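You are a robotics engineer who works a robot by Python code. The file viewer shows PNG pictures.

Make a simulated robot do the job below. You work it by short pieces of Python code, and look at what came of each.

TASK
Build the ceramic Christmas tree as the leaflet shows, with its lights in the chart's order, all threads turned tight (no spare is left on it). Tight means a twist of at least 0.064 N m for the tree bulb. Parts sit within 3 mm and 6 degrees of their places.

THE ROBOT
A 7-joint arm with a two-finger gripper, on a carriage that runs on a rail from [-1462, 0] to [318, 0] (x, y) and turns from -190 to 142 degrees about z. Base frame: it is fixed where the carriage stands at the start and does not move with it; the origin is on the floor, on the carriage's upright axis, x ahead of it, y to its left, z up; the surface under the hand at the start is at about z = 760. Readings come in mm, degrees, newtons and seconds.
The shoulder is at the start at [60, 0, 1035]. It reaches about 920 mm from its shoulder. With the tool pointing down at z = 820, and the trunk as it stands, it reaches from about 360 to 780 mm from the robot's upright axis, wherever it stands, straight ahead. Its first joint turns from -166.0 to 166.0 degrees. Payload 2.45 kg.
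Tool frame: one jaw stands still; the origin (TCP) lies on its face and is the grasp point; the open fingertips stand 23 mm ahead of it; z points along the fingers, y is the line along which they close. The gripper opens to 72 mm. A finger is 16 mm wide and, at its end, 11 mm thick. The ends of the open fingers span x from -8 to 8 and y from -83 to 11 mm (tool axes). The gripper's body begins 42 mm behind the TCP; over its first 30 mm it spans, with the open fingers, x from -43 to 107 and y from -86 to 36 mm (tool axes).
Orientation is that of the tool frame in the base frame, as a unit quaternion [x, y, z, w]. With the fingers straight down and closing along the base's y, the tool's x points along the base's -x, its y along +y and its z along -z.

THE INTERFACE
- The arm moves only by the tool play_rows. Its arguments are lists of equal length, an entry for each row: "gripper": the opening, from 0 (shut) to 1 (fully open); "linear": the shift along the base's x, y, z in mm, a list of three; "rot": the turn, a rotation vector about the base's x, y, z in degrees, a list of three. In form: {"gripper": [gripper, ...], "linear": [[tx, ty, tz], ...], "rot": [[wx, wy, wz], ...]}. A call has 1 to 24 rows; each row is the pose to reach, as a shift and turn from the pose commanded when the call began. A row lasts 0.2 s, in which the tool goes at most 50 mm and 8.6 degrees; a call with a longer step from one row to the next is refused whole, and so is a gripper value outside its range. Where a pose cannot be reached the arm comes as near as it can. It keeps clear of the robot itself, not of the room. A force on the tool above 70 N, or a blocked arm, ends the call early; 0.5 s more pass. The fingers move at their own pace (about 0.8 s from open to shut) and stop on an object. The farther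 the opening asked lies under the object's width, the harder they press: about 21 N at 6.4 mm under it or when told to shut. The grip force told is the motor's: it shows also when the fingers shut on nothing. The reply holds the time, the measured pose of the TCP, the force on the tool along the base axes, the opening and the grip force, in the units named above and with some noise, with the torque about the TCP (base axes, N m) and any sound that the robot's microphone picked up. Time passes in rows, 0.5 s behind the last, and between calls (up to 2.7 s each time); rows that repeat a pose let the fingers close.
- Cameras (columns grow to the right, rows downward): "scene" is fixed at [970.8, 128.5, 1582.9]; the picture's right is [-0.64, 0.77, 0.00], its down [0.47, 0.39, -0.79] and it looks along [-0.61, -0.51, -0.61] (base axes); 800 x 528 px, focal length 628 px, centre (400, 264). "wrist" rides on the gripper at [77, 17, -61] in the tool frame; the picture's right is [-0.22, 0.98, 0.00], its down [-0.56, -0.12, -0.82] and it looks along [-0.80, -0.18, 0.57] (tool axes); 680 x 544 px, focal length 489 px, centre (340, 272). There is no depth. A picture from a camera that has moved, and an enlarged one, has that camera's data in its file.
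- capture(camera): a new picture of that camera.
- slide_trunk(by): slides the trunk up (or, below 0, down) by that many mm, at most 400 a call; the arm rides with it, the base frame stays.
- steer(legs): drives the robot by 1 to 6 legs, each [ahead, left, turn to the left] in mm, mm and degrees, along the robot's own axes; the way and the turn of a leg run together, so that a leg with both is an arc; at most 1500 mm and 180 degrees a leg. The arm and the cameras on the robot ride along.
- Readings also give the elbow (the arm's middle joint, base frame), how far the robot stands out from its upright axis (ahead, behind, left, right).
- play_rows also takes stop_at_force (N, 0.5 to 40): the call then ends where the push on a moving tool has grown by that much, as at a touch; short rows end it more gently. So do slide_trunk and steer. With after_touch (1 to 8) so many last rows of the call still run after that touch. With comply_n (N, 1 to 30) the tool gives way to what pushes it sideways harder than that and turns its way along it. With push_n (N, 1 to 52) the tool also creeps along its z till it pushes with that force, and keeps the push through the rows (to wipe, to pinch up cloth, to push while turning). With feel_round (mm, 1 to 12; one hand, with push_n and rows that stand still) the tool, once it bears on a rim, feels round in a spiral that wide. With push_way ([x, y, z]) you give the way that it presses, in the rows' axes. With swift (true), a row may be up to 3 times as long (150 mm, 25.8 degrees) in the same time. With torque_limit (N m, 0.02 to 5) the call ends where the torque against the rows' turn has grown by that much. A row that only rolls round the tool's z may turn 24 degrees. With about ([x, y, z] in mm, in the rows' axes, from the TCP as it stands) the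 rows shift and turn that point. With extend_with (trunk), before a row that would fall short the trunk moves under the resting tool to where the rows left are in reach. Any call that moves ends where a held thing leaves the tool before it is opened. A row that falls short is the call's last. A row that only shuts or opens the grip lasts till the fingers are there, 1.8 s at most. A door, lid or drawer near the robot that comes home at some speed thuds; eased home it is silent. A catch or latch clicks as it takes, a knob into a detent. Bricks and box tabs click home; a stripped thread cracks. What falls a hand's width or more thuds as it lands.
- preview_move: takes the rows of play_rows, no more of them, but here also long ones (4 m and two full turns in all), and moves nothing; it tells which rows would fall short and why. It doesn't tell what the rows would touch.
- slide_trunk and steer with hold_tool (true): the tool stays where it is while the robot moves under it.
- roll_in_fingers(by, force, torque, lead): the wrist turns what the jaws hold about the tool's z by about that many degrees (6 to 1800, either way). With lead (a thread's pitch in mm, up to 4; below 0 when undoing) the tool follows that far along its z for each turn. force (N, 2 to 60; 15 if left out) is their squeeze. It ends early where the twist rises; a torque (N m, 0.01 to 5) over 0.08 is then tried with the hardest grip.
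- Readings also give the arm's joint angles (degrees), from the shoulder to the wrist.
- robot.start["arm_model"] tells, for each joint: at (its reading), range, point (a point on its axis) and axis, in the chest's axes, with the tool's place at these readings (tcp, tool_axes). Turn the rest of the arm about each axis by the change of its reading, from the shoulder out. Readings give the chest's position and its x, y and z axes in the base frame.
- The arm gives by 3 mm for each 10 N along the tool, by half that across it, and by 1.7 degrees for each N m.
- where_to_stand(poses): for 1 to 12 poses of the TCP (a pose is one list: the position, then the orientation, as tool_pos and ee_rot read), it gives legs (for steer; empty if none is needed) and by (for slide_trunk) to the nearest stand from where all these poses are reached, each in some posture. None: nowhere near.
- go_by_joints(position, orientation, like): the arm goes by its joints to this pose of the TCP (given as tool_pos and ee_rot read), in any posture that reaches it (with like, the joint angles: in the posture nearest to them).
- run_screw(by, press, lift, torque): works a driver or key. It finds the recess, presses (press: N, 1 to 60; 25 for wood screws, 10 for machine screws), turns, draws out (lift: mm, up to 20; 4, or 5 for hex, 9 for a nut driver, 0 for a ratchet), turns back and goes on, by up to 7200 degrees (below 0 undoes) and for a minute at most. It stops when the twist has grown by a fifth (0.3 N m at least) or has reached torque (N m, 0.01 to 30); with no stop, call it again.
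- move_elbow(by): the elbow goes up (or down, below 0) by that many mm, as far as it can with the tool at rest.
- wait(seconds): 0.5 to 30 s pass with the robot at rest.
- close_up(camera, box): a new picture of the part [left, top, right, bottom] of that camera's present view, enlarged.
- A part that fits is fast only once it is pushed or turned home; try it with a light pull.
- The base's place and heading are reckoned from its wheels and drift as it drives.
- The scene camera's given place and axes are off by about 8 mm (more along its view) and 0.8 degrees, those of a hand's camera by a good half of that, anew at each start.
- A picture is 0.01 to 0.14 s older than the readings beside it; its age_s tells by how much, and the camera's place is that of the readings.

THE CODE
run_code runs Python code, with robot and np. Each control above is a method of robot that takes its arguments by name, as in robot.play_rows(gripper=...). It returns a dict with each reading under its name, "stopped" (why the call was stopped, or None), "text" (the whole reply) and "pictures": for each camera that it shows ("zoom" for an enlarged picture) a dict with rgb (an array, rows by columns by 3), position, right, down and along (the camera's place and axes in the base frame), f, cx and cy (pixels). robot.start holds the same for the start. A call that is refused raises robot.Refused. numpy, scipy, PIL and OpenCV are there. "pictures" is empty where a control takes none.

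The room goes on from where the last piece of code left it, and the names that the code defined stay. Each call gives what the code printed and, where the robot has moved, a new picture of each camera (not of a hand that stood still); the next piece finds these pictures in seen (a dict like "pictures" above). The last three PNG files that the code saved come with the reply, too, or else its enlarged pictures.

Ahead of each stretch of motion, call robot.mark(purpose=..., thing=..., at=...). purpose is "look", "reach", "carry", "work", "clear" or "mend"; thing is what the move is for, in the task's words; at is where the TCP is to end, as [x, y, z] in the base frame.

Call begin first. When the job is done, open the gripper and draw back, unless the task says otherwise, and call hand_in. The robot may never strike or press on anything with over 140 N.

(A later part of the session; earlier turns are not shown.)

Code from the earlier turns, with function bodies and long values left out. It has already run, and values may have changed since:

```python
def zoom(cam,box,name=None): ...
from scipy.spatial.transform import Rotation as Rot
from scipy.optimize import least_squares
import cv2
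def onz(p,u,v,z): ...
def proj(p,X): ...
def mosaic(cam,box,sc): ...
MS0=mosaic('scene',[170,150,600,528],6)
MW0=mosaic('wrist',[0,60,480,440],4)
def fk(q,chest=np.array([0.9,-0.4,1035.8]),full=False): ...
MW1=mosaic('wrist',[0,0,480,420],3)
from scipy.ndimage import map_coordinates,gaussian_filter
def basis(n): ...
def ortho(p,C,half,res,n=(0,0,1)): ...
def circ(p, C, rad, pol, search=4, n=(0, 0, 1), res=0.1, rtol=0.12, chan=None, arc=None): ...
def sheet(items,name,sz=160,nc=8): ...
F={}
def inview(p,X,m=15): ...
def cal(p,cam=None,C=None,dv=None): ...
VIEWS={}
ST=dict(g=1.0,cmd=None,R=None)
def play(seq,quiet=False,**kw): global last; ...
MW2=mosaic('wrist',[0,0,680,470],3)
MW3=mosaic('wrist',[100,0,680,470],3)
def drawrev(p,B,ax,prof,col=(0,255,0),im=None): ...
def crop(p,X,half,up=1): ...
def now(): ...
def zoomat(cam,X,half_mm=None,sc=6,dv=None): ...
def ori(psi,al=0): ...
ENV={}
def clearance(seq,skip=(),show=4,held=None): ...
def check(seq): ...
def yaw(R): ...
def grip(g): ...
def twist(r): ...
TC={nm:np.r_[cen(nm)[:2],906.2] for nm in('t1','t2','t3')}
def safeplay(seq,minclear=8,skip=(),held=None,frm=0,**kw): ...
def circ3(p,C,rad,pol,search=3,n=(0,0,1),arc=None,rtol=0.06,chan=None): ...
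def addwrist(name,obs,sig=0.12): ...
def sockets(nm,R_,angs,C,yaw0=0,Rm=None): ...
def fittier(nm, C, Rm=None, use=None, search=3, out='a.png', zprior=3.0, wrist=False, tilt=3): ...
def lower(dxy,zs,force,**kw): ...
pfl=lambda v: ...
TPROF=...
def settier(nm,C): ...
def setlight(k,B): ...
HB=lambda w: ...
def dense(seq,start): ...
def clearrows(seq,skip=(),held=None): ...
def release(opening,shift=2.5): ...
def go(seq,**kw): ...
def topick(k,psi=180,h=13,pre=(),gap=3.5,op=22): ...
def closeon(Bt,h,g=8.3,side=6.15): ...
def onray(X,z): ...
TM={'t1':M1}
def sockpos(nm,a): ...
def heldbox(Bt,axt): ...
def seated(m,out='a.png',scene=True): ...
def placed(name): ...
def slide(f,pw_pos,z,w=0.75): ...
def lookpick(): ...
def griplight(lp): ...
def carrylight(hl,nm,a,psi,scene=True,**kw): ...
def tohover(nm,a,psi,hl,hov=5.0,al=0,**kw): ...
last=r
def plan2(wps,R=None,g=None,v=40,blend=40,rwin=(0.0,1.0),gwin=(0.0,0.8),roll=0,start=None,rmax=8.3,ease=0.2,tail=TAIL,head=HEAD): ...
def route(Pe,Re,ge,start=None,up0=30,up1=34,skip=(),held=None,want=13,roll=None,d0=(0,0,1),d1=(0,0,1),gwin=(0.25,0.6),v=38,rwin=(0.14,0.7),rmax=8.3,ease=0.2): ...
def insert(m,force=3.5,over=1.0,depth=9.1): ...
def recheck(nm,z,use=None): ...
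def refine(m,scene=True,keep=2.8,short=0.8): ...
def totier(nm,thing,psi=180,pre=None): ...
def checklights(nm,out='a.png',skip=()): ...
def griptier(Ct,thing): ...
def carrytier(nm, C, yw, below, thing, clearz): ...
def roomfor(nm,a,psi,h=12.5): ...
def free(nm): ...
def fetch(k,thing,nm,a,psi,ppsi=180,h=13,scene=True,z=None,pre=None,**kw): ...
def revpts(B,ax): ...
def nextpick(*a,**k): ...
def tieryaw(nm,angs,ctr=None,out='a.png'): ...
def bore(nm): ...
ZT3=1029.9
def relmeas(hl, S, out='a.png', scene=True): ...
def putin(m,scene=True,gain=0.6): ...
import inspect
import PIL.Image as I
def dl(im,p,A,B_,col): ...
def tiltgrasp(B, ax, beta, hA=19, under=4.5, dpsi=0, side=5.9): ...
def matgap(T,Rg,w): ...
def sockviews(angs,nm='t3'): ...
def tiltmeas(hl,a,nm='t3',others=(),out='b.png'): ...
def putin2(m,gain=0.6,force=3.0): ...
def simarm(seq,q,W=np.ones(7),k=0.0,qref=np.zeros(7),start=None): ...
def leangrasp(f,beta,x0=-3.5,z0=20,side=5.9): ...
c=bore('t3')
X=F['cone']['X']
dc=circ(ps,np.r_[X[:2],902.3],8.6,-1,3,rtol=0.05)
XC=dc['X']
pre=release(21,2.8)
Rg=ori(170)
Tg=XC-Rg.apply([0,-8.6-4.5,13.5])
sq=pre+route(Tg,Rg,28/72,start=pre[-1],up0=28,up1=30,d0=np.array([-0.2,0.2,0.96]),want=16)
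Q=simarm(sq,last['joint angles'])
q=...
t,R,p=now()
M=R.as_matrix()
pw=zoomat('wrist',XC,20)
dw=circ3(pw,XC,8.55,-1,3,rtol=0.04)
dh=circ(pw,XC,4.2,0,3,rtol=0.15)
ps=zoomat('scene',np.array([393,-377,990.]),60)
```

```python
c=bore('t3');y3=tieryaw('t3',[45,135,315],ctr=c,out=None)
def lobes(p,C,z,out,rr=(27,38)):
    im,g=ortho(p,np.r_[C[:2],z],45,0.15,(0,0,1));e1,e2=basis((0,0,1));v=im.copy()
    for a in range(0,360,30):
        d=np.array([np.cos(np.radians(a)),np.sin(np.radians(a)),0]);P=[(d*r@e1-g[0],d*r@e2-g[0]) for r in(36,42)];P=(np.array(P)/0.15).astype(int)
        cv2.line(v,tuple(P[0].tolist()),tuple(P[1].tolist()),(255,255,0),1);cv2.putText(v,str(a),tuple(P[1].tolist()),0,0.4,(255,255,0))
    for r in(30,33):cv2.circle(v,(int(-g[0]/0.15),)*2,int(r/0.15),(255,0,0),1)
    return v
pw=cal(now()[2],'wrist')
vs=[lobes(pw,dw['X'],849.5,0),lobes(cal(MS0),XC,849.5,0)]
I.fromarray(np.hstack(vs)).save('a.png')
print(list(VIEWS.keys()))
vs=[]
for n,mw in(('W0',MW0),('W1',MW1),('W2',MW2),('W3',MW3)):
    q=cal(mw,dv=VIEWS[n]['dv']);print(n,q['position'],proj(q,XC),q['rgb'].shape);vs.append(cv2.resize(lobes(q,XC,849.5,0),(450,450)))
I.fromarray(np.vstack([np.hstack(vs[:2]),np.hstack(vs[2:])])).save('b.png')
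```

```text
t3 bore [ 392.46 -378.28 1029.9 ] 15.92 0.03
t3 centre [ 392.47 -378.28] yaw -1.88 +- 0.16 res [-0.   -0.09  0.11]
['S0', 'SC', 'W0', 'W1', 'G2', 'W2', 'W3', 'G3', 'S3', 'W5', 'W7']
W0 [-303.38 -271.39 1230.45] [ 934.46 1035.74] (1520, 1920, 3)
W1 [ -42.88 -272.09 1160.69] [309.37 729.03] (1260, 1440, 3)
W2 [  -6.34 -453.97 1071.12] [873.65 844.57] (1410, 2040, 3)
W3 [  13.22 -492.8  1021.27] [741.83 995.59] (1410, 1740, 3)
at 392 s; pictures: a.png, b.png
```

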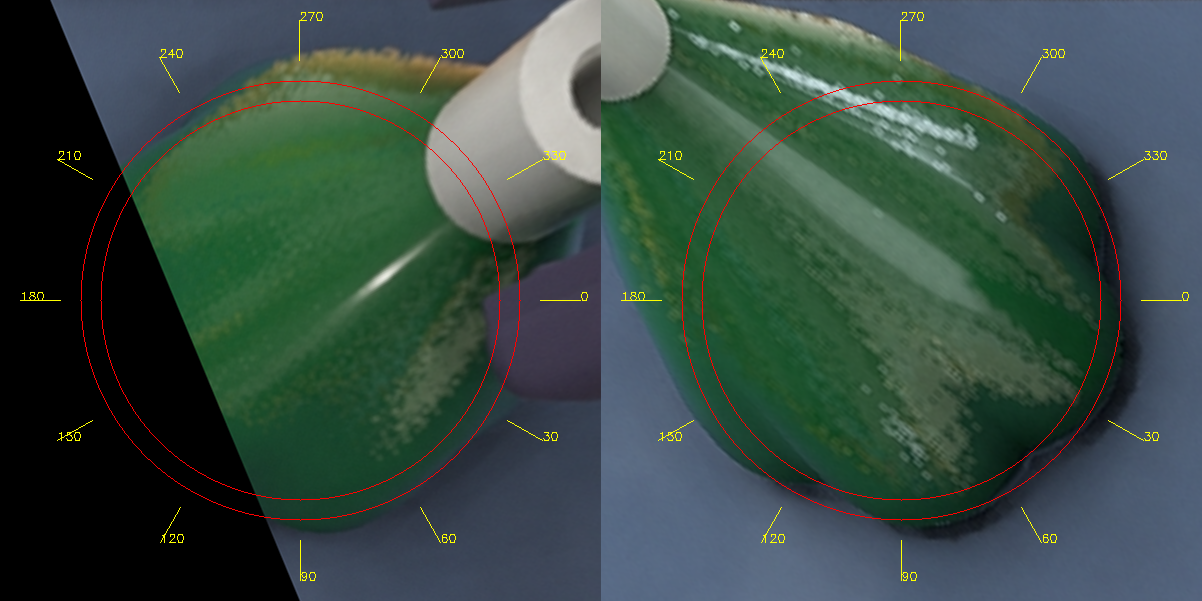

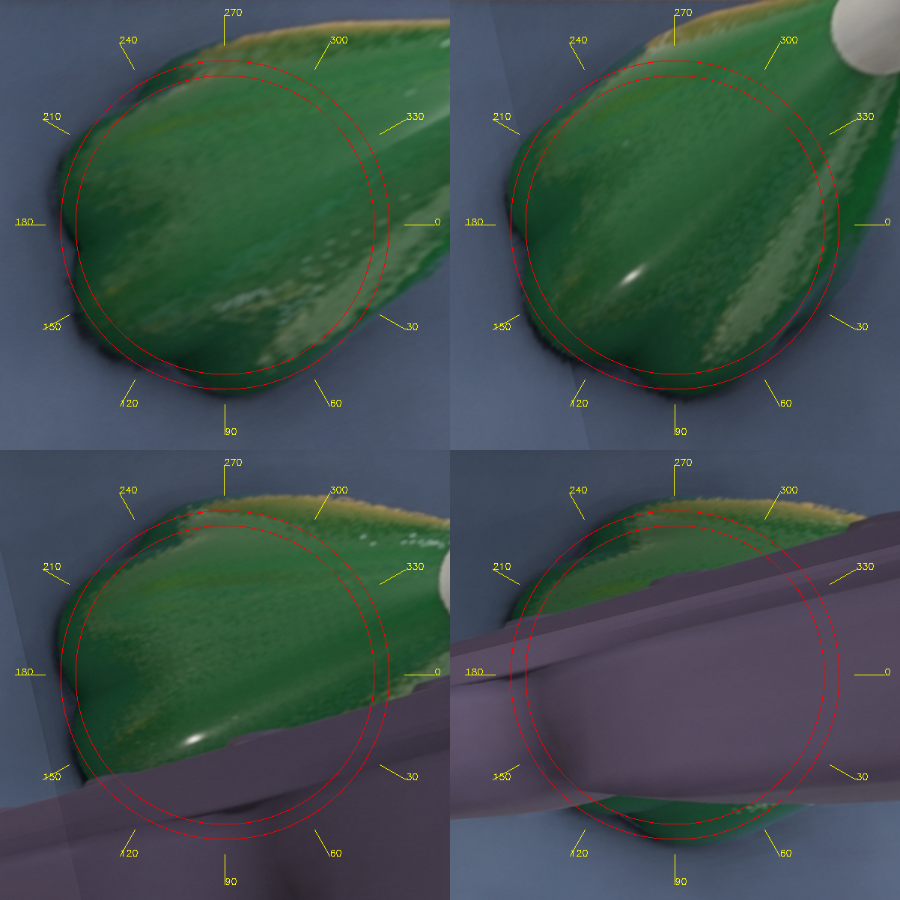

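```python
import types
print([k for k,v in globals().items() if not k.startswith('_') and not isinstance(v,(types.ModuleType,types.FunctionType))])
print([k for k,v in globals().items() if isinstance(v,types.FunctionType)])
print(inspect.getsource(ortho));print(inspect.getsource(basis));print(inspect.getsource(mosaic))
q=zoom('scene',[235,235,325,295]);I.fromarray(q['rgb']).save('a.png')
print(ENV['leaflet'].min(0),ENV['leaflet'].max(0))
```

```text
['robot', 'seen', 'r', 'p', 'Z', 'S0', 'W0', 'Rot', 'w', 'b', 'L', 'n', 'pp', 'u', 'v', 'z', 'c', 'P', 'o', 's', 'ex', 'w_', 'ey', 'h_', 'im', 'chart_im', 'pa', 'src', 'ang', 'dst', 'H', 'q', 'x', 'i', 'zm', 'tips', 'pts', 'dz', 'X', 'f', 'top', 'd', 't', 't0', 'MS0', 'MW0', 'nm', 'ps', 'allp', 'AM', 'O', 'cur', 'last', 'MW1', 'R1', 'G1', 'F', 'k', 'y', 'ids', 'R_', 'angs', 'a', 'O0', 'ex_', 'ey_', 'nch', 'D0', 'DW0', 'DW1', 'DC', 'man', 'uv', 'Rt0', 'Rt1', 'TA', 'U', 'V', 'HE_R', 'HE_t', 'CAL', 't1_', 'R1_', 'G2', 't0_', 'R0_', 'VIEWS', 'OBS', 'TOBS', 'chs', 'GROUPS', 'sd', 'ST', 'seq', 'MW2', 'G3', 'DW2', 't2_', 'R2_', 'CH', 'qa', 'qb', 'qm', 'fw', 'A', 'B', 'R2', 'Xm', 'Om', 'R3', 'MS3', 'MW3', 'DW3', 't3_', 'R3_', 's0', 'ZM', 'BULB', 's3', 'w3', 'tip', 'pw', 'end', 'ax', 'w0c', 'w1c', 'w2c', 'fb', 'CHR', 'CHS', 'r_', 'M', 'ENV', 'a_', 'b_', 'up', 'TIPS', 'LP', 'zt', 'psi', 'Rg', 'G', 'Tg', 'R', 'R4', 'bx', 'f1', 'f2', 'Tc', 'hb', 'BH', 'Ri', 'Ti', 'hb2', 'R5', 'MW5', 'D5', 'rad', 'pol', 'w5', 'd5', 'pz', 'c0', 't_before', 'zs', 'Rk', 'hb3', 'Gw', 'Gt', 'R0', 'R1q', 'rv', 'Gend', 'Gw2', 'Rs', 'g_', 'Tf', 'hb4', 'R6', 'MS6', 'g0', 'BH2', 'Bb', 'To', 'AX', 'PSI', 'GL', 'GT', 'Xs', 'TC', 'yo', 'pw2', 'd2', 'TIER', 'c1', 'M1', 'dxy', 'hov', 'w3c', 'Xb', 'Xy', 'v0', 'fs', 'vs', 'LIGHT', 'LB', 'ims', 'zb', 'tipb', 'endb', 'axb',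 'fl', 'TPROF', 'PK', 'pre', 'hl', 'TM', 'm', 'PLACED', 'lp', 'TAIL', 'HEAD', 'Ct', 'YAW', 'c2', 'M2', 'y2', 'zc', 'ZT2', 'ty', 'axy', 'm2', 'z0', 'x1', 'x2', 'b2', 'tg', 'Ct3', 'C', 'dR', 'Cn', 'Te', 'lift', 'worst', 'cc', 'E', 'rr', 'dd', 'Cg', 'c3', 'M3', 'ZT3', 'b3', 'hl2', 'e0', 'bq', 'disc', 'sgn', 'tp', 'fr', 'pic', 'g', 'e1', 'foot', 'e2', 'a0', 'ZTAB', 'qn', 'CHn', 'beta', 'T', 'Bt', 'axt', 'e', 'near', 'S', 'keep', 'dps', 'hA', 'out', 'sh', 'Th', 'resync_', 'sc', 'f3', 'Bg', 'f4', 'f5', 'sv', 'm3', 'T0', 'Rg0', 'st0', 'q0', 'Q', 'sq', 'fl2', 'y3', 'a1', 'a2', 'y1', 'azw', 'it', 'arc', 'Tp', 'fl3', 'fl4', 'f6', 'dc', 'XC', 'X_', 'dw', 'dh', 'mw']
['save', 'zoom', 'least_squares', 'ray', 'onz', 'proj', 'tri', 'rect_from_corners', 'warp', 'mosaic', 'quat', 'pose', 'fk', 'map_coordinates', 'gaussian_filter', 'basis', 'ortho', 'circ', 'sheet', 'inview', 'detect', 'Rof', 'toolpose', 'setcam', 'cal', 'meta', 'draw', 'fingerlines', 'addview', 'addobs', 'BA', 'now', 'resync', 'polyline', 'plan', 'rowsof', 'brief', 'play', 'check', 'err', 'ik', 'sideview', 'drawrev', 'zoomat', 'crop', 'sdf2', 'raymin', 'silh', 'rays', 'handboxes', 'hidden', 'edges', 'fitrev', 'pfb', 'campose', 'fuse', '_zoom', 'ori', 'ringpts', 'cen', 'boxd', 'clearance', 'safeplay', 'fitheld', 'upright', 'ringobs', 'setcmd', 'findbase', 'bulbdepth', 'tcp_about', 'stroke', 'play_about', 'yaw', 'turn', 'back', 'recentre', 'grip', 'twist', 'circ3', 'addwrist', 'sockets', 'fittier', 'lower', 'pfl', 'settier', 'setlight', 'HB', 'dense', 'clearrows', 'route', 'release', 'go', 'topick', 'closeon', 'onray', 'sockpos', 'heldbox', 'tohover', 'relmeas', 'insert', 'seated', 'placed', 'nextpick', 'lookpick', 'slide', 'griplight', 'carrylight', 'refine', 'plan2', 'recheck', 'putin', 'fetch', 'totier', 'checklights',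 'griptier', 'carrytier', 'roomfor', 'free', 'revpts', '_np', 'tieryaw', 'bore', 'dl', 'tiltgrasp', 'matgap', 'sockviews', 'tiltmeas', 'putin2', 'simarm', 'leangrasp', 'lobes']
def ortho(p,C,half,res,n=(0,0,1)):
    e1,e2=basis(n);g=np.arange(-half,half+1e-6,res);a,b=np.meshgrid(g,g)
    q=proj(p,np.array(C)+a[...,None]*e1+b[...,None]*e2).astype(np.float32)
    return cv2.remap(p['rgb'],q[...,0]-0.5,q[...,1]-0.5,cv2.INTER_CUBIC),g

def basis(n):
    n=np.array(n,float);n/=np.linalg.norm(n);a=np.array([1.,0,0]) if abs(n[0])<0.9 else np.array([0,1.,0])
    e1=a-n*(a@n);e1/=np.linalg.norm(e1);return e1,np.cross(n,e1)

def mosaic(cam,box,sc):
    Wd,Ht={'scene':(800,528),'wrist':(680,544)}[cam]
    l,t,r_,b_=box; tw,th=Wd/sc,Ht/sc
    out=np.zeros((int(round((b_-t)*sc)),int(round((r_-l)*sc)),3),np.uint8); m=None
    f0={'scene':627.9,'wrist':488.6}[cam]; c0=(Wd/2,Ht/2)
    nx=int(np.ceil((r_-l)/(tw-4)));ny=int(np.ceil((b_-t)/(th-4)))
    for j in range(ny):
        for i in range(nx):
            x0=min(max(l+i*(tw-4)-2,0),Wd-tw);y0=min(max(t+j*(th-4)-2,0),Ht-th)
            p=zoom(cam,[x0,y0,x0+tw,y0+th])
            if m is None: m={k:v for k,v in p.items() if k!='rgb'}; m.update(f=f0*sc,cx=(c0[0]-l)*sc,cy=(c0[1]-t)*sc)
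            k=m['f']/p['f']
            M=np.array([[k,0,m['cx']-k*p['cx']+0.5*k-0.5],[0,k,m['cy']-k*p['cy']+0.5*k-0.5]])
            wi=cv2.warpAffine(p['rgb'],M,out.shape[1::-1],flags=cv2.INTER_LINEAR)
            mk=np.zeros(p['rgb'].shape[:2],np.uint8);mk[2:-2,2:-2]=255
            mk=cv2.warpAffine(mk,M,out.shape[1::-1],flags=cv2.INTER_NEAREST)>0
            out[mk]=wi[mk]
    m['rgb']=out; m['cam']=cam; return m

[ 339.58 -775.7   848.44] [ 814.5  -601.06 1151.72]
at 392 s; pictures: a.png
```

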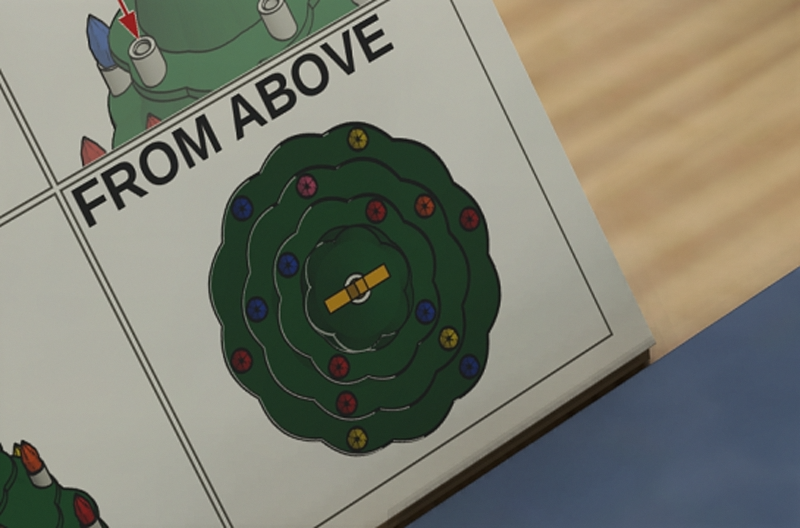

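```python
src=np.array([(241,360),(358,438),(469,366),(469,218),(358,138),(242,208),(346,403),(449,338),(424,205),(307,186),(256,309),(339,367),(425,312),(376,210),(288,264)],float)
dst=[(82.86,a) for a in(0,60,120,180,240,300)]+[(63.84,a) for a in(54,126,198,270,342)]+[(44.9,a) for a in(45,135,225,315)]
dst=np.array([(r_*np.cos(np.radians(a)),r_*np.sin(np.radians(a))) for r_,a in dst])
ksc=10;hw=48
Hm,_=cv2.findHomography(src-0.5,(dst+hw)*ksc);print((cv2.perspectiveTransform((src-0.5)[None],Hm)[0]/ksc-hw-dst).round(1).tolist())
acc=np.mean([zoom('scene',[235,235,325,295])['rgb'].astype(float) for _ in range(4)],0)
w_=cv2.warpPerspective(acc.astype(np.float32),Hm,(2*hw*ksc,)*2,flags=cv2.INTER_CUBIC);v=np.clip((np.clip(w_,0,255)/255)**0.5*330-40,0,255).astype(np.uint8)
for a in range(0,360,30):
    d=np.array([np.cos(np.radians(a)),np.sin(np.radians(a))]);P=((np.array([d*38,d*42])+hw)*ksc).astype(int);cv2.line(v,tuple(P[0].tolist()),tuple(P[1].tolist()),(255,255,0),1);cv2.putText(v,str(a),tuple(P[1].tolist()),0,0.5,(255,255,0))
I.fromarray(v).save('a.png')
```

```text
[[0.0, -0.3], [-0.7, 0.0], [0.1, -0.0], [0.0, -0.2], [-0.3, 0.0], [0.0, 0.2], [0.3, -0.2], [-0.2, 0.3], [0.2, -0.3], [-0.1, 0.4], [0.4, -0.2], [0.0, 0.4], [0.4, 0.2], [-0.2, -0.2], [-0.1, -0.1]]
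at 392 s; pictures: a.png
```

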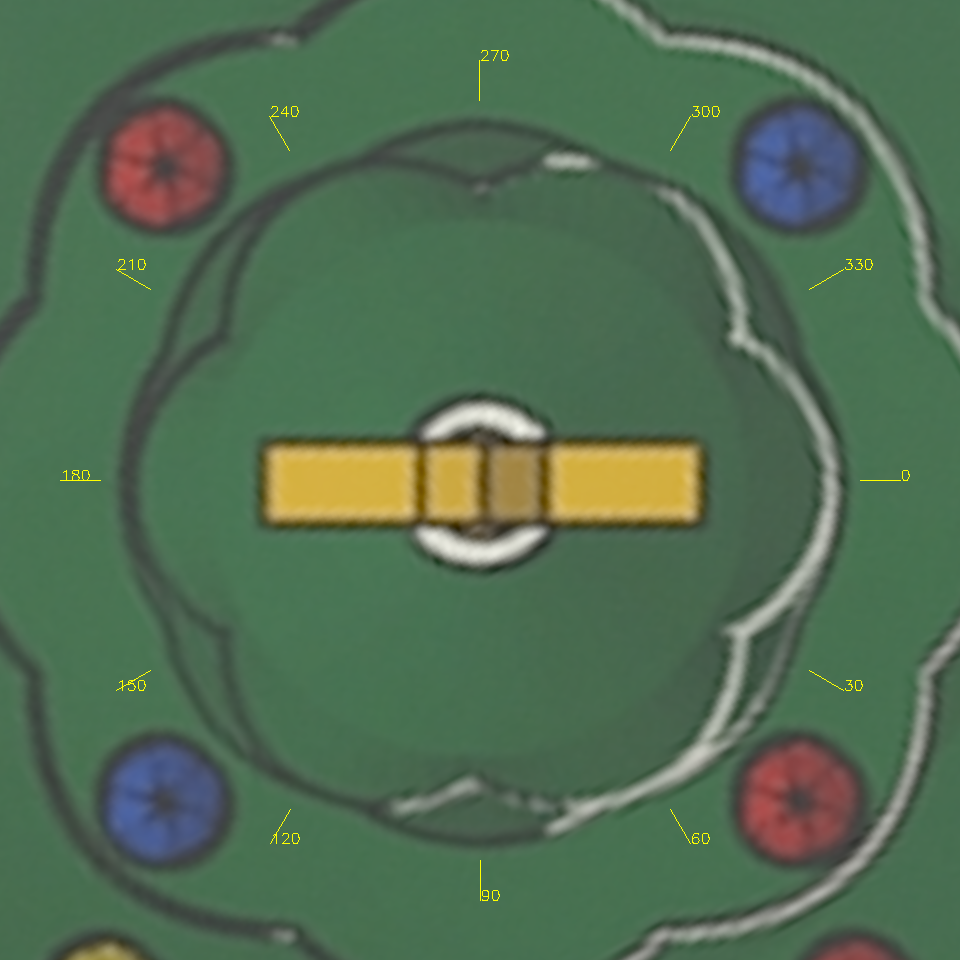

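```python
def rimfit(p,C,z,arc,res=0.1):
    th=np.radians(np.arange(arc[0],arc[1],1.0));rr=np.arange(24,41,res)
    P=np.stack([C[0]+rr[None]*np.cos(th[:,None]),C[1]+rr[None]*np.sin(th[:,None]),np.full((len(th),len(rr)),z)],-1)
    q=proj(p,P).astype(np.float32);im=cv2.remap(p['rgb'],q[...,0]-.5,q[...,1]-.5,cv2.INTER_LINEAR).astype(float)
    im=gaussian_filter(im,(1,2,0));gness=(im[...,1]-im[...,2])/(im.sum(-1)+15)
    thr=0.5*(np.median(gness[:,-15:])+0.06)
    sc=np.cumsum(np.clip(gness-thr,-0.03,0.03),1);r=rr[sc.argmax(1)]
    def mdl(x):
        return x[0]+x[1]*abs(np.cos(3*(th-np.radians(x[2]))))+x[3]*np.cos(th)+x[4]*np.sin(th)
    best=min((least_squares(lambda x:np.r_[mdl(x)-r,0.5*x[3:]],[29.7,5,ph,0,0],loss='soft_l1',f_scale=0.3) for ph in(0,15,30,45)),key=lambda s:s.cost)
    v=np.clip((im/255)**0.6*255,0,255).astype(np.uint8).transpose(1,0,2).copy();v=cv2.resize(v,None,fx=3,fy=1.5)
    for i,(a,b) in enumerate(zip(r,mdl(best.x))):
        cv2.circle(v,(i*3+1,int((a-24)/res*1.5)),1,(255,0,255),-1);cv2.circle(v,(i*3+1,int((b-24)/res*1.5)),1,(255,255,0),-1)
    print(best.x.round(2),'phase',round(best.x[2]%60,1),'res',np.median(abs(best.fun)).round(2));return v
vs=[rimfit(cal(MS0),XC,849.0,(-30,120))]
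for n,mw,arc in(('W0',MW0,(95,245)),('W1',MW1,(75,225)),('W2',MW2,(150,250))):
    vs.append(rimfit(cal(mw,dv=VIEWS[n]['dv']),XC,849.0,arc))
I.fromarray(np.vstack([np.pad(v,((0,4),(0,450-v.shape[1]),(0,0))) for v in vs])).save('a.png')
```

```text
[29.69  4.96 20.26 -0.93 -0.67] phase 20.3 res 0.24
[29.42  5.01 21.09  0.19 -0.64] phase 21.1 res 0.21
[29.83  5.1  20.76  0.4  -0.78] phase 20.8 res 0.11
[29.34  5.02 21.23  0.01 -0.68] phase 21.2 res 0.05
at 392 s; pictures: a.png
```

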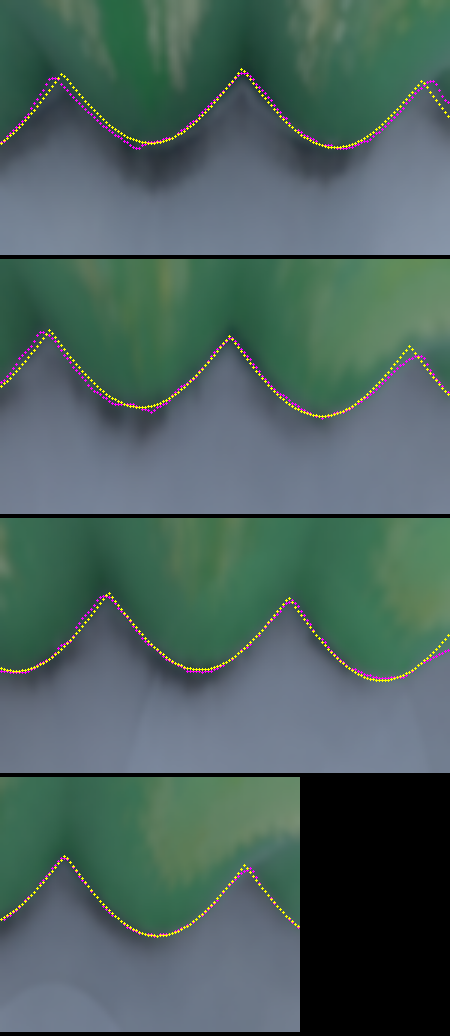

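```python
t,R,p=now();M=R.as_matrix();Ct_=M.T@(0.5*(dw['X']+dw['X3'])-t);R0=ST['R'];c0=ST['cmd'].copy();d=R0.apply([Ct_[0],Ct_[1]+8.75,0]);print(d)
robot.mark(purpose='reach',thing='top cone',at=(c0+d).tolist())
r=play([(c0+0.7*d,R0,24/72),(c0+d,R0,20.5/72),(c0+d,R0,12/72),(c0+d,R0,12/72)])
t,R,p=now();M=R.as_matrix();Xg=t+M@[0,-8.4,t[2]-902.3]
pw=zoomat('wrist',Xg,20);azw=np.degrees(np.arctan2(*(pw['position']-Xg)[1::-1]))
dw2=circ3(pw,Xg,8.57,-1,2.5,arc=(azw-10,azw+190),rtol=0.02);print(dw2['X'],dw2['X3'],dw2['r'],dw2['rms'],'tool',M.T@(dw2['X']-t),'yaw',yaw(R))
sheet([('o',dw2['vis'])],'a.png',400)
```

```text
[-1.1  -4.66  0.  ]
time_s: 393.8 | tool_pos: [235.3, -529.3, 915.3] | wrist_force: [-0.8, -0.1, 0.4] | mean force: [0.04, -0.13, 0.06] | moment: [-0.01, 0.02, 0.0] | width: 16.4 | grasp_force: 12.7 | joint angles: [80.8, 37.8, -27.7, 95.3, 4.5, 61.3, -123.1] | joints allow a turn about the tool's z of: [360.0, -90.0]
[ 233.36 -536.6   902.27] [ 233.75 -536.83  901.84] 8.520908856979176 0.06563552888372572 tool [ 0.44 -8.41 12.92] yaw 170.17861512747518
at 394 s; pictures: scene, wrist, a.png
```

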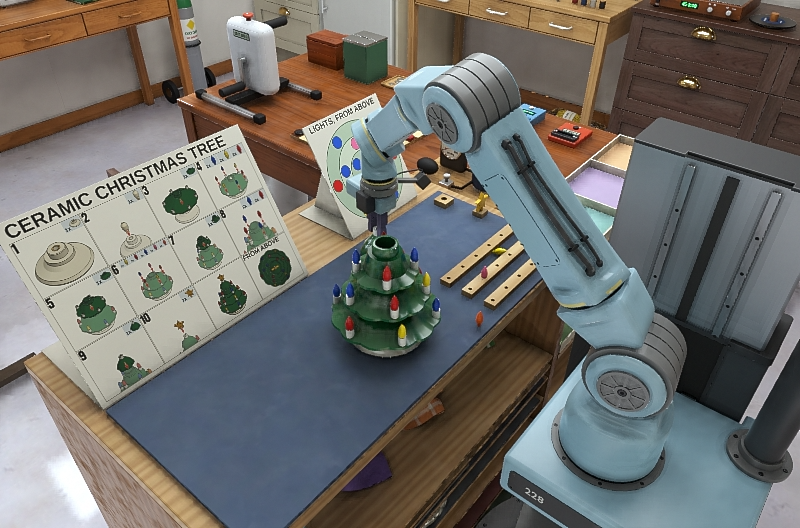

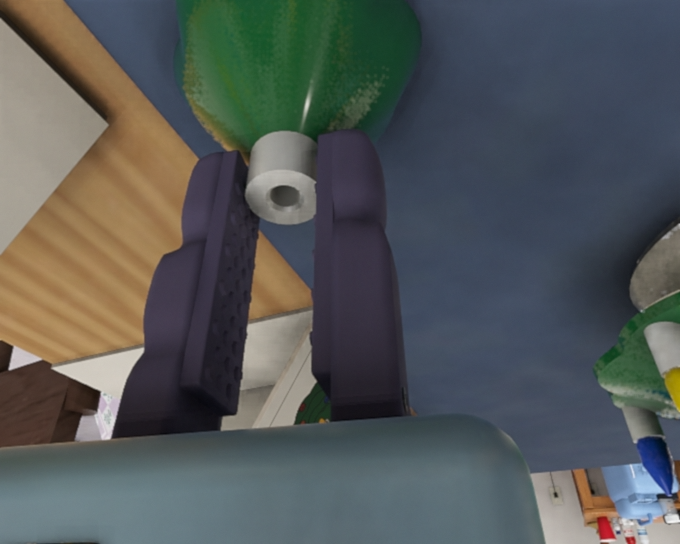

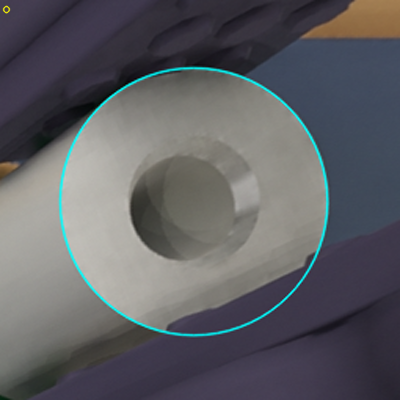

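```python
hc=np.array([0.44,-8.4,12.95]);psi0=yaw(R);ENV.pop('cone',None)
AXT=np.array([392.85,-377.7]);Rg=ori(psi0-22.7)
Tg=np.r_[AXT,ZT3+4.5+53.8]-Rg.apply(hc);held=(hc+[-33,-33,35],hc+[33,33,53.8])
seq=route(Tg,Rg,ST['g'],up0=40,up1=22,held=held,want=18)
clearance(dense(seq,(ST['cmd'],ST['R'],ST['g'])),show=6,held=held)
for q in seq[::2]:print(q[0].round(0),clearrows([q],held=held))
robot.mark(purpose='carry',thing='top cone',at=(Tg-[0,0,20]).tolist());r=go(seq)
t,R,p=now();M=R.as_matrix()
ps=zoomat('scene',np.r_[AXT,1040.]);I.fromarray(ps['rgb']).save('a.png')
```

```text
route rows 20 extra 144 0 margin 2.8 (20.8, 'held', 't3') end (4.5, 'held', 't3')
clear [('t3', (4.5, 'held', 50)), ('mat', (4.6, 'held', 0)), ('t3_45', (17.9, 'held', 50)), ('t3_315', (18.2, 'held', 50)), ('t3_135', (18.2, 'held', 50)), ('t3_225', (18.6, 'held', 50))]
[ 234. -528.  920.] [(36.2, 'held', 'chart')]
[ 234. -528.  948.] [(47.3, 'held', 'chart')]
[ 234. -528. 1010.] [(76.6, 'held', 'chart')]
[ 240. -522. 1078.] [(99, '', '')]
[ 283. -481. 1107.] [(73.3, 'held', 't3_225')]
[ 333. -433. 1114.] [(29.4, 'held', 't3_225')]
[ 379. -388. 1121.] [(23.9, 'held', 't3')]
[ 398. -371. 1121.] [(24.1, 'held', 't3')]
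[ 398. -371. 1106.] [(9.6, 'held', 't3')]
[ 398. -371. 1102.] [(5.1, 'held', 't3')]
preview 20 every row is in reach
time_s: 398.2 | tool_pos: [396.1, -370.5, 1101.3] | wrist_force: [0.1, -0.1, -0.2] | moment: [0.04, 0.0, 0.0] | width: 16.4 | grasp_force: 12.1 | joint angles: [49.7, 4.4, -30.6, 108.2, -20.8, 80.7, -71.5] | joints allow a turn about the tool's z of: [360.0, -100.0]
pos err [-1.22  0.07  0.45] rot err [0.23 0.19 0.16]
at 398 s; pictures: scene, wrist, a.png
```

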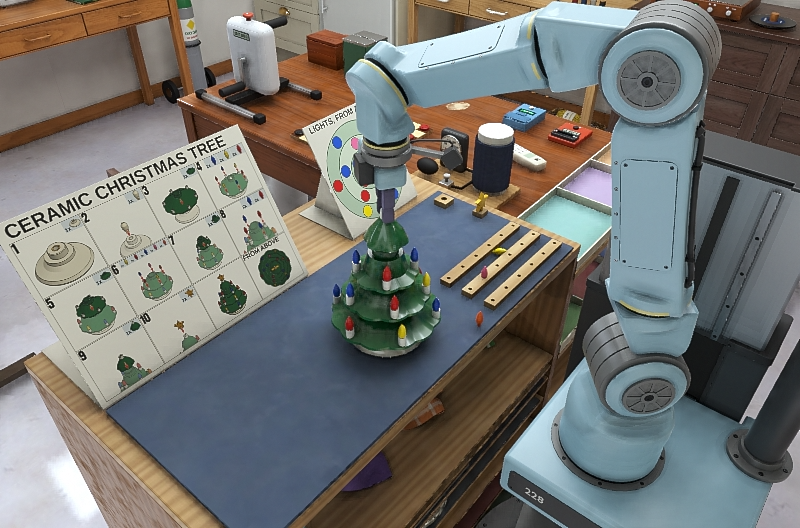

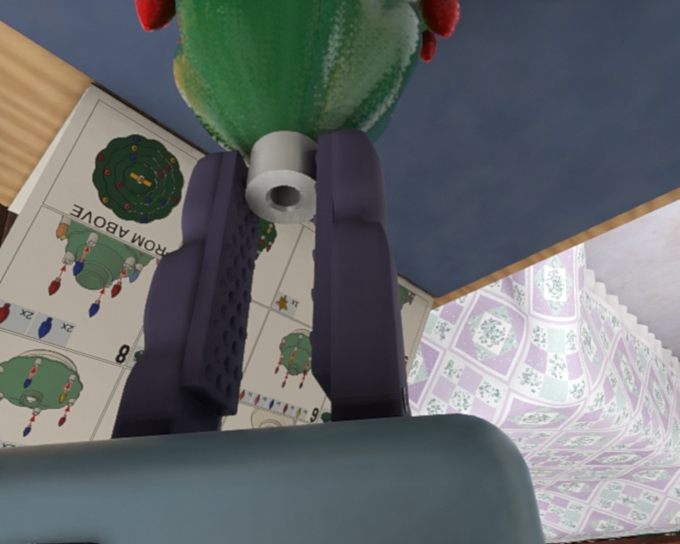

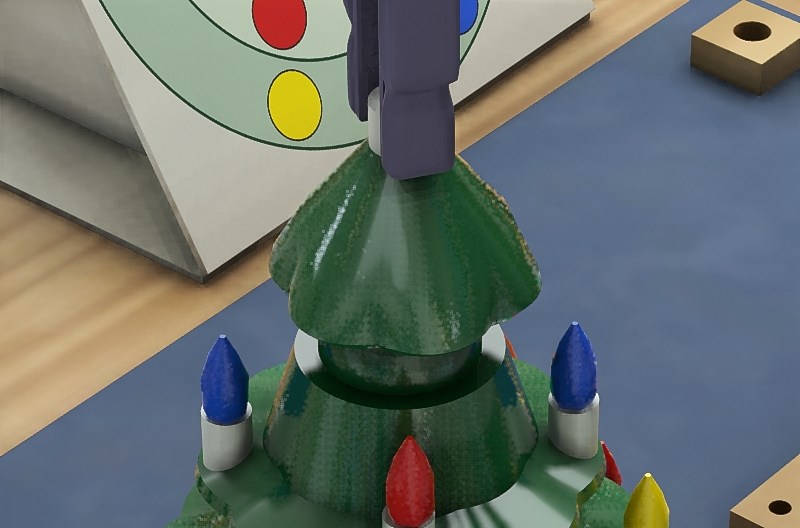

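```python
def rimpts(C,ph,th):
    r_=29.6+5.03*abs(np.cos(3*(th-np.radians(ph))));return np.stack([C[0]+r_*np.cos(th),C[1]+r_*np.sin(th),np.full(len(th),C[2])],1)
def conefit(C,ph,out='a.png',arc=(-35,122)):
    acc=[zoomat('scene',C) for _ in range(3)];ps=acc[0];ps['rgb']=np.mean([a['rgb'] for a in acc],0).astype(np.uint8)
    th=np.radians(np.arange(arc[0],arc[1],1.0));gi=gaussian_filter(np.sqrt(ps['rgb'].astype(float)+4),(1.0,1.0,0));gy,gx=np.gradient(gi,axis=(0,1))
    def sc(x):
        uv=proj(ps,rimpts(C+[x[0],x[1],0],ph+x[2],th));tg=np.gradient(uv,axis=0);nn=np.stack([tg[:,1],-tg[:,0]],1);nn/=np.linalg.norm(nn,axis=1)[:,None]
        g=np.stack([map_coordinates(gx[...,c],uv[:,::-1].T-.5,order=1)*nn[:,0]+map_coordinates(gy[...,c],uv[:,::-1].T-.5,order=1)*nn[:,1] for c in range(3)],1);return -np.sqrt(np.linalg.norm(g,axis=1)).mean()
    from scipy.optimize import minimize
    x0=min(((a,b,c) for a in np.arange(-3,3.1,0.5) for b in np.arange(-3,3.1,0.5) for c in np.arange(-5,5.1,1)),key=sc)
    x=minimize(sc,x0,method='Nelder-Mead',options=dict(initial_simplex=np.array(x0)+np.vstack([np.zeros(3),np.eye(3)*0.3]))).x
    q=crop(ps,C+[0,0,5],150,2.6);im=q['rgb']
    for xx,col in((np.zeros(3),(255,255,0)),(x,(255,0,255))):
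        for u in proj(q,rimpts(C+[xx[0],xx[1],0],ph+xx[2],th[::2])):cv2.circle(im,tuple(((u-.5)*16).astype(int).tolist()),16,col,-1,cv2.LINE_AA,4)
    I.fromarray(im).save(out);print('rim centre',C+[x[0],x[1],0],'shift',x[:2],'phase',round(ph+x[2],2),sc(x));return C+[x[0],x[1],0],ph+x[2]
t,R,p=now();M=R.as_matrix();Cb=t+M@(hc+[0,0,53.4]);print(t,Cb,yaw(R))
Cf,phf=conefit(Cb,20.8+yaw(R)-psi0)
Xg=t+M@hc;pw=zoomat('wrist',Xg,20);azw=np.degrees(np.arctan2(*(pw['position']-Xg)[1::-1]))
dw3=circ3(pw,Xg,8.57,-1,2.5,arc=(azw-10,azw+190),rtol=0.02);print('tool',M.T@(dw3['X']-t),dw3['r'],dw3['rms'])
```

```text
[ 396.52 -370.79 1101.6 ] [ 391.43 -377.38 1035.24] 147.6339691021484
rim centre [ 390.78 -377.93 1035.24] shift [-0.64 -0.54] phase -2.41 -1.2292528404077396
tool [ 0.39 -8.44 12.95] 8.490361015118282 0.0887160320594919
at 398 s; pictures: a.png
```

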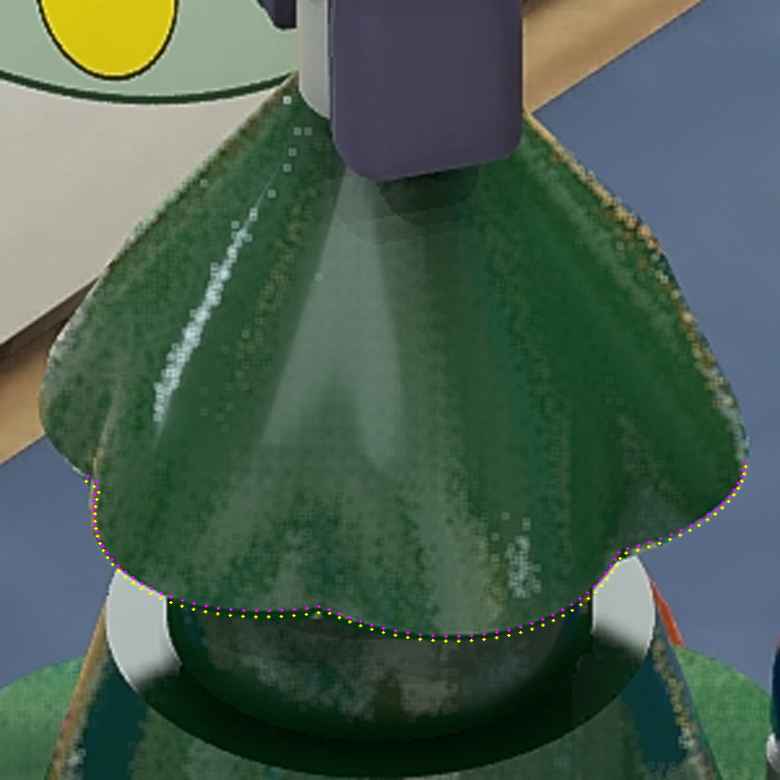

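```python
z0=now()[0][2]
robot.mark(purpose='work',thing='top cone',at=(ST['cmd']+[1,-0.4,-21]).tolist())
r=lower(np.array([0.9,-0.35]),[1.0,2.8,5.0,7.5,10.5,13.5,16.3,18.3,19.7,20.8,21.8],4.0)
t,R,p=now();M=R.as_matrix();print('sank',z0-t[2],t,'bottom',t+M@(hc+[0,0,53.8]))
Cf,phf=conefit(t+M@(hc+[0,0,53.4]),20.8+yaw(R)-psi0)
```

```text
time_s: 400.8 | tool_pos: [397.4, -372.2, 1080.8] | wrist_force: [-0.1, 0.0, 0.3] | moment: [-0.01, 0.02, -0.03] | width: 16.4 | grasp_force: 12.5 | joint angles: [50.0, 5.7, -30.6, 110.7, -18.4, 76.4, -70.7] | joints allow a turn about the tool's z of: [360.0, -100.0] | stopped in row 11: the force on the tool changed by as much as was asked; the commanded pose now lies on the row's line, as far along as the tool got
!! stopped stopped in row 11: the force on the tool changed by as much as was asked; the commanded pose now lies on the row's line, as far along as the tool got
went down 20.3
sank 20.625998189304255 [ 398.09 -371.99 1080.97] bottom [ 393.09 -378.53 1014.2 ]
rim centre [ 392.09 -379.73 1014.6 ] shift [-0.99 -1.21] phase -2.53 -1.0889724287986784
at 401 s; pictures: scene, wrist, a.png
```

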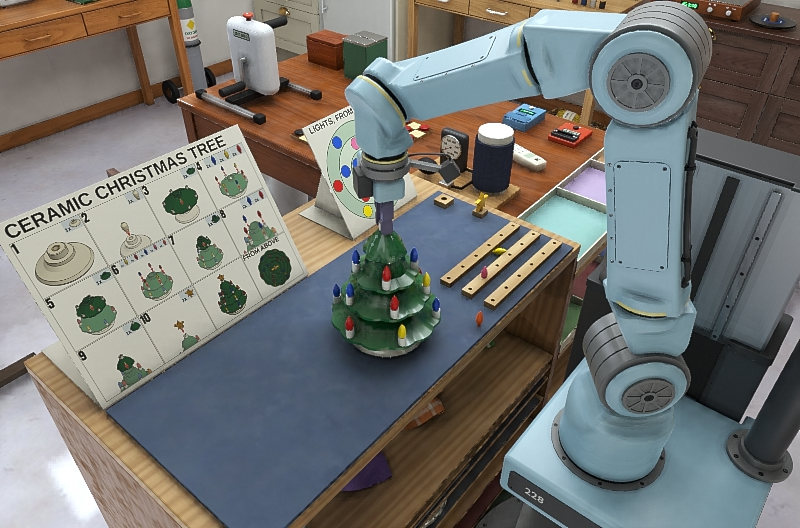

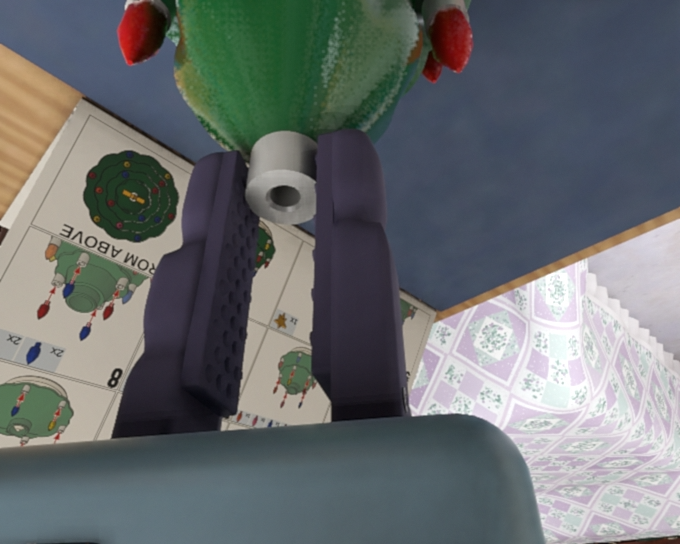

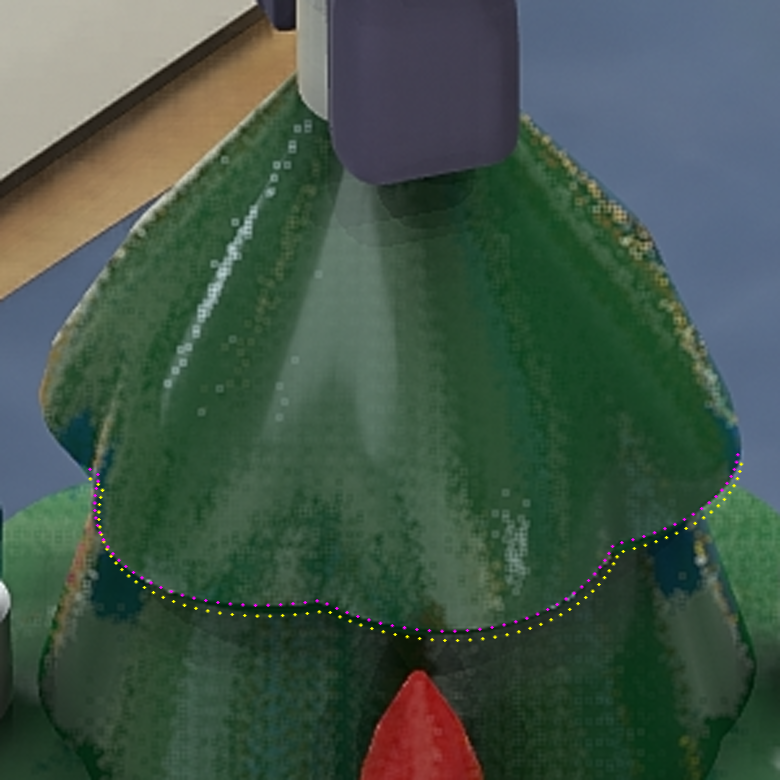

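```python
c0=ST['cmd'].copy();R0=ST['R']
robot.mark(purpose='work',thing='top cone',at=(c0+[0.1,1.0,0]).tolist())
r=play([(c0+[0.05,0.5,0],R0,ST['g']),(c0+[0.1,1.0,0],R0,ST['g'])],stop_at_force=4)
t,R,p=now();M=R.as_matrix();print('bottom',t+M@(hc+[0,0,53.8]))
Cf,phf=conefit(np.r_[(t+M@(hc+[0,0,53.4]))[:2],1014.6],20.8+yaw(R)-psi0,out='t.png')
XS=np.array([-6.7,-455,880.])
ps=zoomat('scene',XS);q=crop(ps,XS,110,3.5);I.fromarray(q['rgb']).save('a.png')
vs=[]
for n,mw in(('W0',MW0),('W1',MW1),('W2',MW2),('W3',MW3)):
    qq=cal(mw,dv=VIEWS[n]['dv']);uv=proj(qq,XS);print(n,uv,qq['position'])
    if inview(qq,XS,5):
        k=qq['f']/((XS-qq['position'])@qq['along']);h=int(38*k);vs.append(cv2.resize(crop(qq,XS,h,250/h)['rgb'],(500,500)))
I.fromarray(np.hstack(vs)).save('b.png')
```

```text
time_s: 401.5 | tool_pos: [398.6, -372.4, 1079.6] | wrist_force: [0.5, -0.5, -0.9] | moment: [-0.06, -0.01, 0.04] | width: 16.4 | grasp_force: 12.7 | joint angles: [49.8, 5.4, -30.6, 110.9, -18.5, 76.3, -70.5] | joints allow a turn about the tool's z of: [360.0, -100.0]
bottom [ 393.21 -378.1  1013.98]
rim centre [ 392.38 -378.57 1014.6 ] shift [-0.82 -0.48] phase -2.63 -1.0980696551042224
W0 [874.13 438.7 ] [-303.38 -271.39 1230.45]
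W1 [-124.47 -422.62] [ -42.88 -272.09 1160.69]
W2 [  982.22 -1283.06] [  -6.34 -453.97 1071.12]
W3 [ 1529.22 -2481.48] [  13.22 -492.8  1021.27]
at 402 s; pictures: scene, wrist, t.png, a.png, b.png
```

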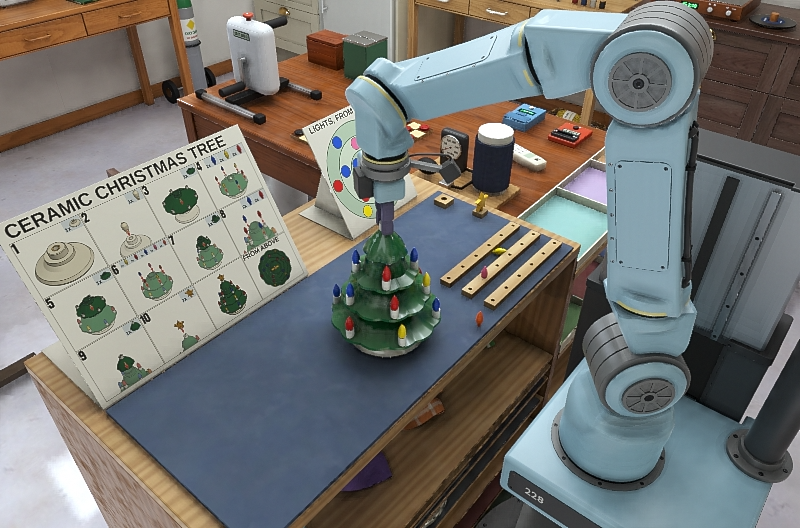

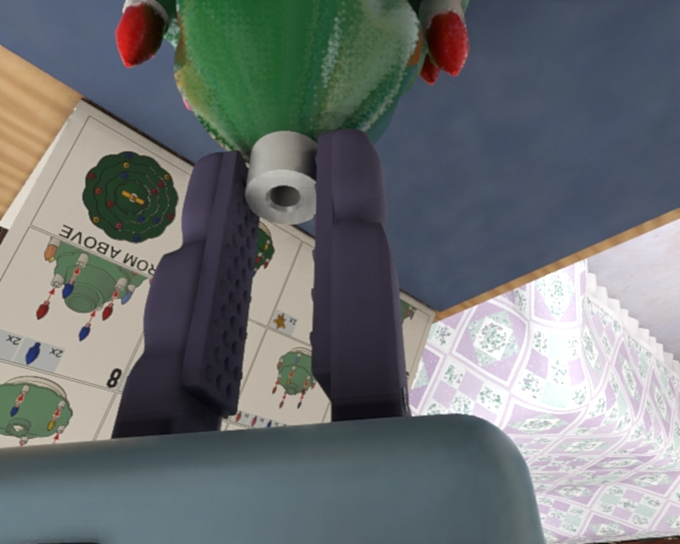

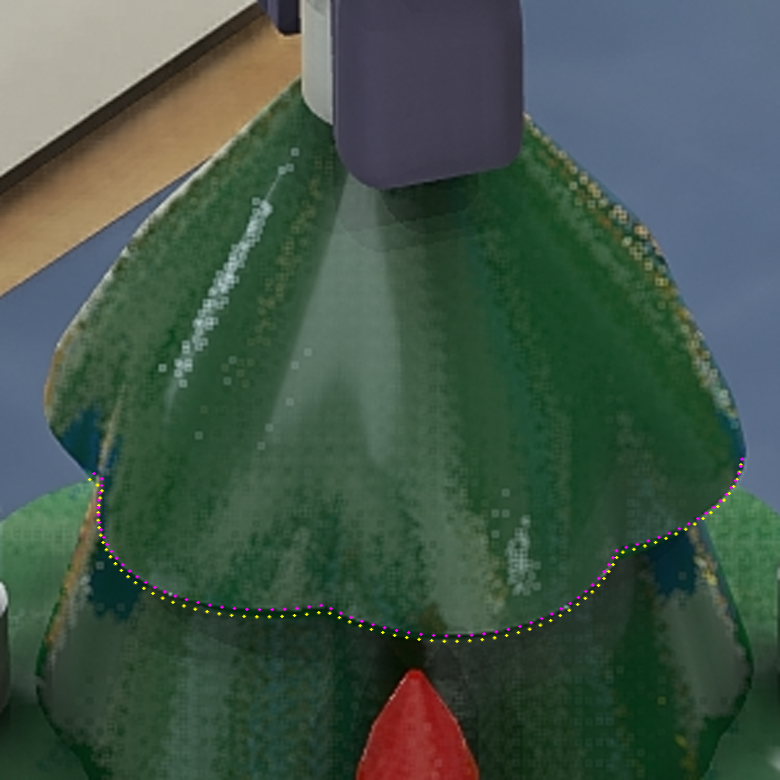

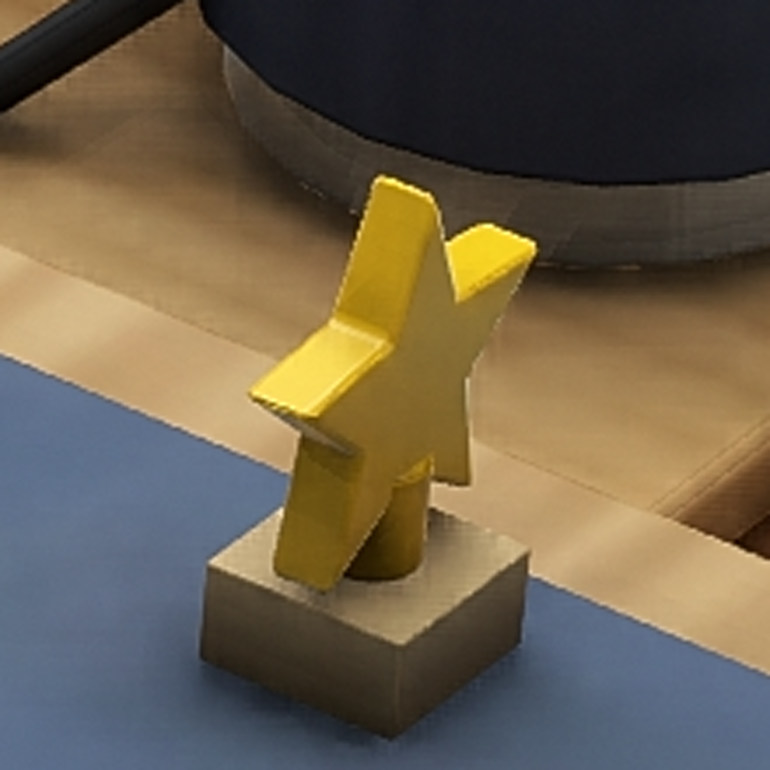

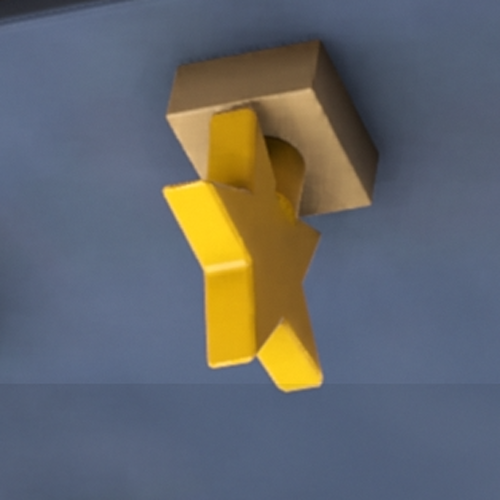

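```python
qs=q;qq=cal(MW0,dv=VIEWS['W0']['dv']);k=qq['f']/((XS-qq['position'])@qq['along']);h=int(38*k);qw=crop(qq,XS,h,250/h);print(qw['rgb'].shape)
def starpt(x,i,side):
    r_=x[6] if i%2==0 else x[7];a=np.radians(36*i);Rm=Rot.from_euler('zxy',x[3:6],degrees=True)
    return x[:3]+Rm.apply([r_*np.sin(a),side*x[8]/2,r_*np.cos(a)])
obs=[(qs,0,1,432,197),(qs,8,1,537,247),(qs,2,1,313,418),(qs,4,1,325,592),(qs,6,1,470,485),(qs,1,1,393,345),(qs,9,1,455,303),(qs,7,1,468,378),(qs,3,1,355,452),(qs,0,-1,380,177),(qs,2,-1,250,395),(qs,4,-1,275,572),(qs,8,-1,487,224),
(qw,0,1,255,362),(qw,8,1,208,182),(qw,2,1,323,385),(qw,6,1,252,110),(qw,4,1,320,234),(qw,0,-1,208,366),(qw,8,-1,164,190),(qw,6,-1,212,114),(qw,2,-1,283,391)]
fs_=least_squares(lambda x:np.concatenate([(proj(p_,starpt(x,i,s))-[u,v])/(p_['f']/((XS-p_['position'])@p_['along'])) for p_,i,s,u,v in obs]),[-6.7,-455,881,0,0,0,23,10,8],loss='soft_l1',f_scale=0.3)
SX=fs_.x;print(SX.round(2),np.abs(fs_.fun).max())
def drawstar(p_,x,col=(255,0,255),boss=None):
    im=p_['rgb'].copy()
    for s in(1,-1):
        cv2.polylines(im,[((proj(p_,np.array([starpt(x,i,s) for i in range(10)]))-.5)*16).astype(np.int32)],True,col,1,cv2.LINE_AA,4)
    for i in range(0,10):
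        cv2.polylines(im,[((proj(p_,np.array([starpt(x,i,s) for s in(1,-1)]))-.5)*16).astype(np.int32)],False,col,1,cv2.LINE_AA,4)
    if boss:
        d_=dict(p_);d_['rgb']=im;im=drawrev(d_,x[:3],Rot.from_euler('zxy',x[3:6],degrees=True).apply([0,0,1]),boss,(0,255,255))
    return im
bz=862.4-SX[2]
I.fromarray(np.hstack([cv2.resize(drawstar(qs,SX,boss=[(bz,5)]),(600,600)),cv2.resize(drawstar(qw,SX,boss=[(bz,5)]),(600,600))])).save('a.png')
for u,v in[(207,563),(401,645),(530,550)]:print(onz(qs,u,v,862.4))
for u,v in[(200,657),(393,738),(522,641)]:print(onz(qs,u,v,848.5))
z_=zoom('scene',[150,315,215,360]);I.fromarray(z_['rgb']).save('b.png')
```

```text
(500, 500, 3)
[  -6.39 -454.56  881.23   -0.19   -0.32    0.16   22.2     9.76    6.52] 1.0452661141437833
[   8.7 -464.5  862.4]
[   8.7  -441.04  862.4 ]
[ -14.44 -440.81  862.4 ]
[   5.21 -466.45  848.5 ]
[   4.99 -443.04  848.5 ]
[ -18.51 -442.91  848.5 ]
at 402 s; pictures: a.png, b.png
```

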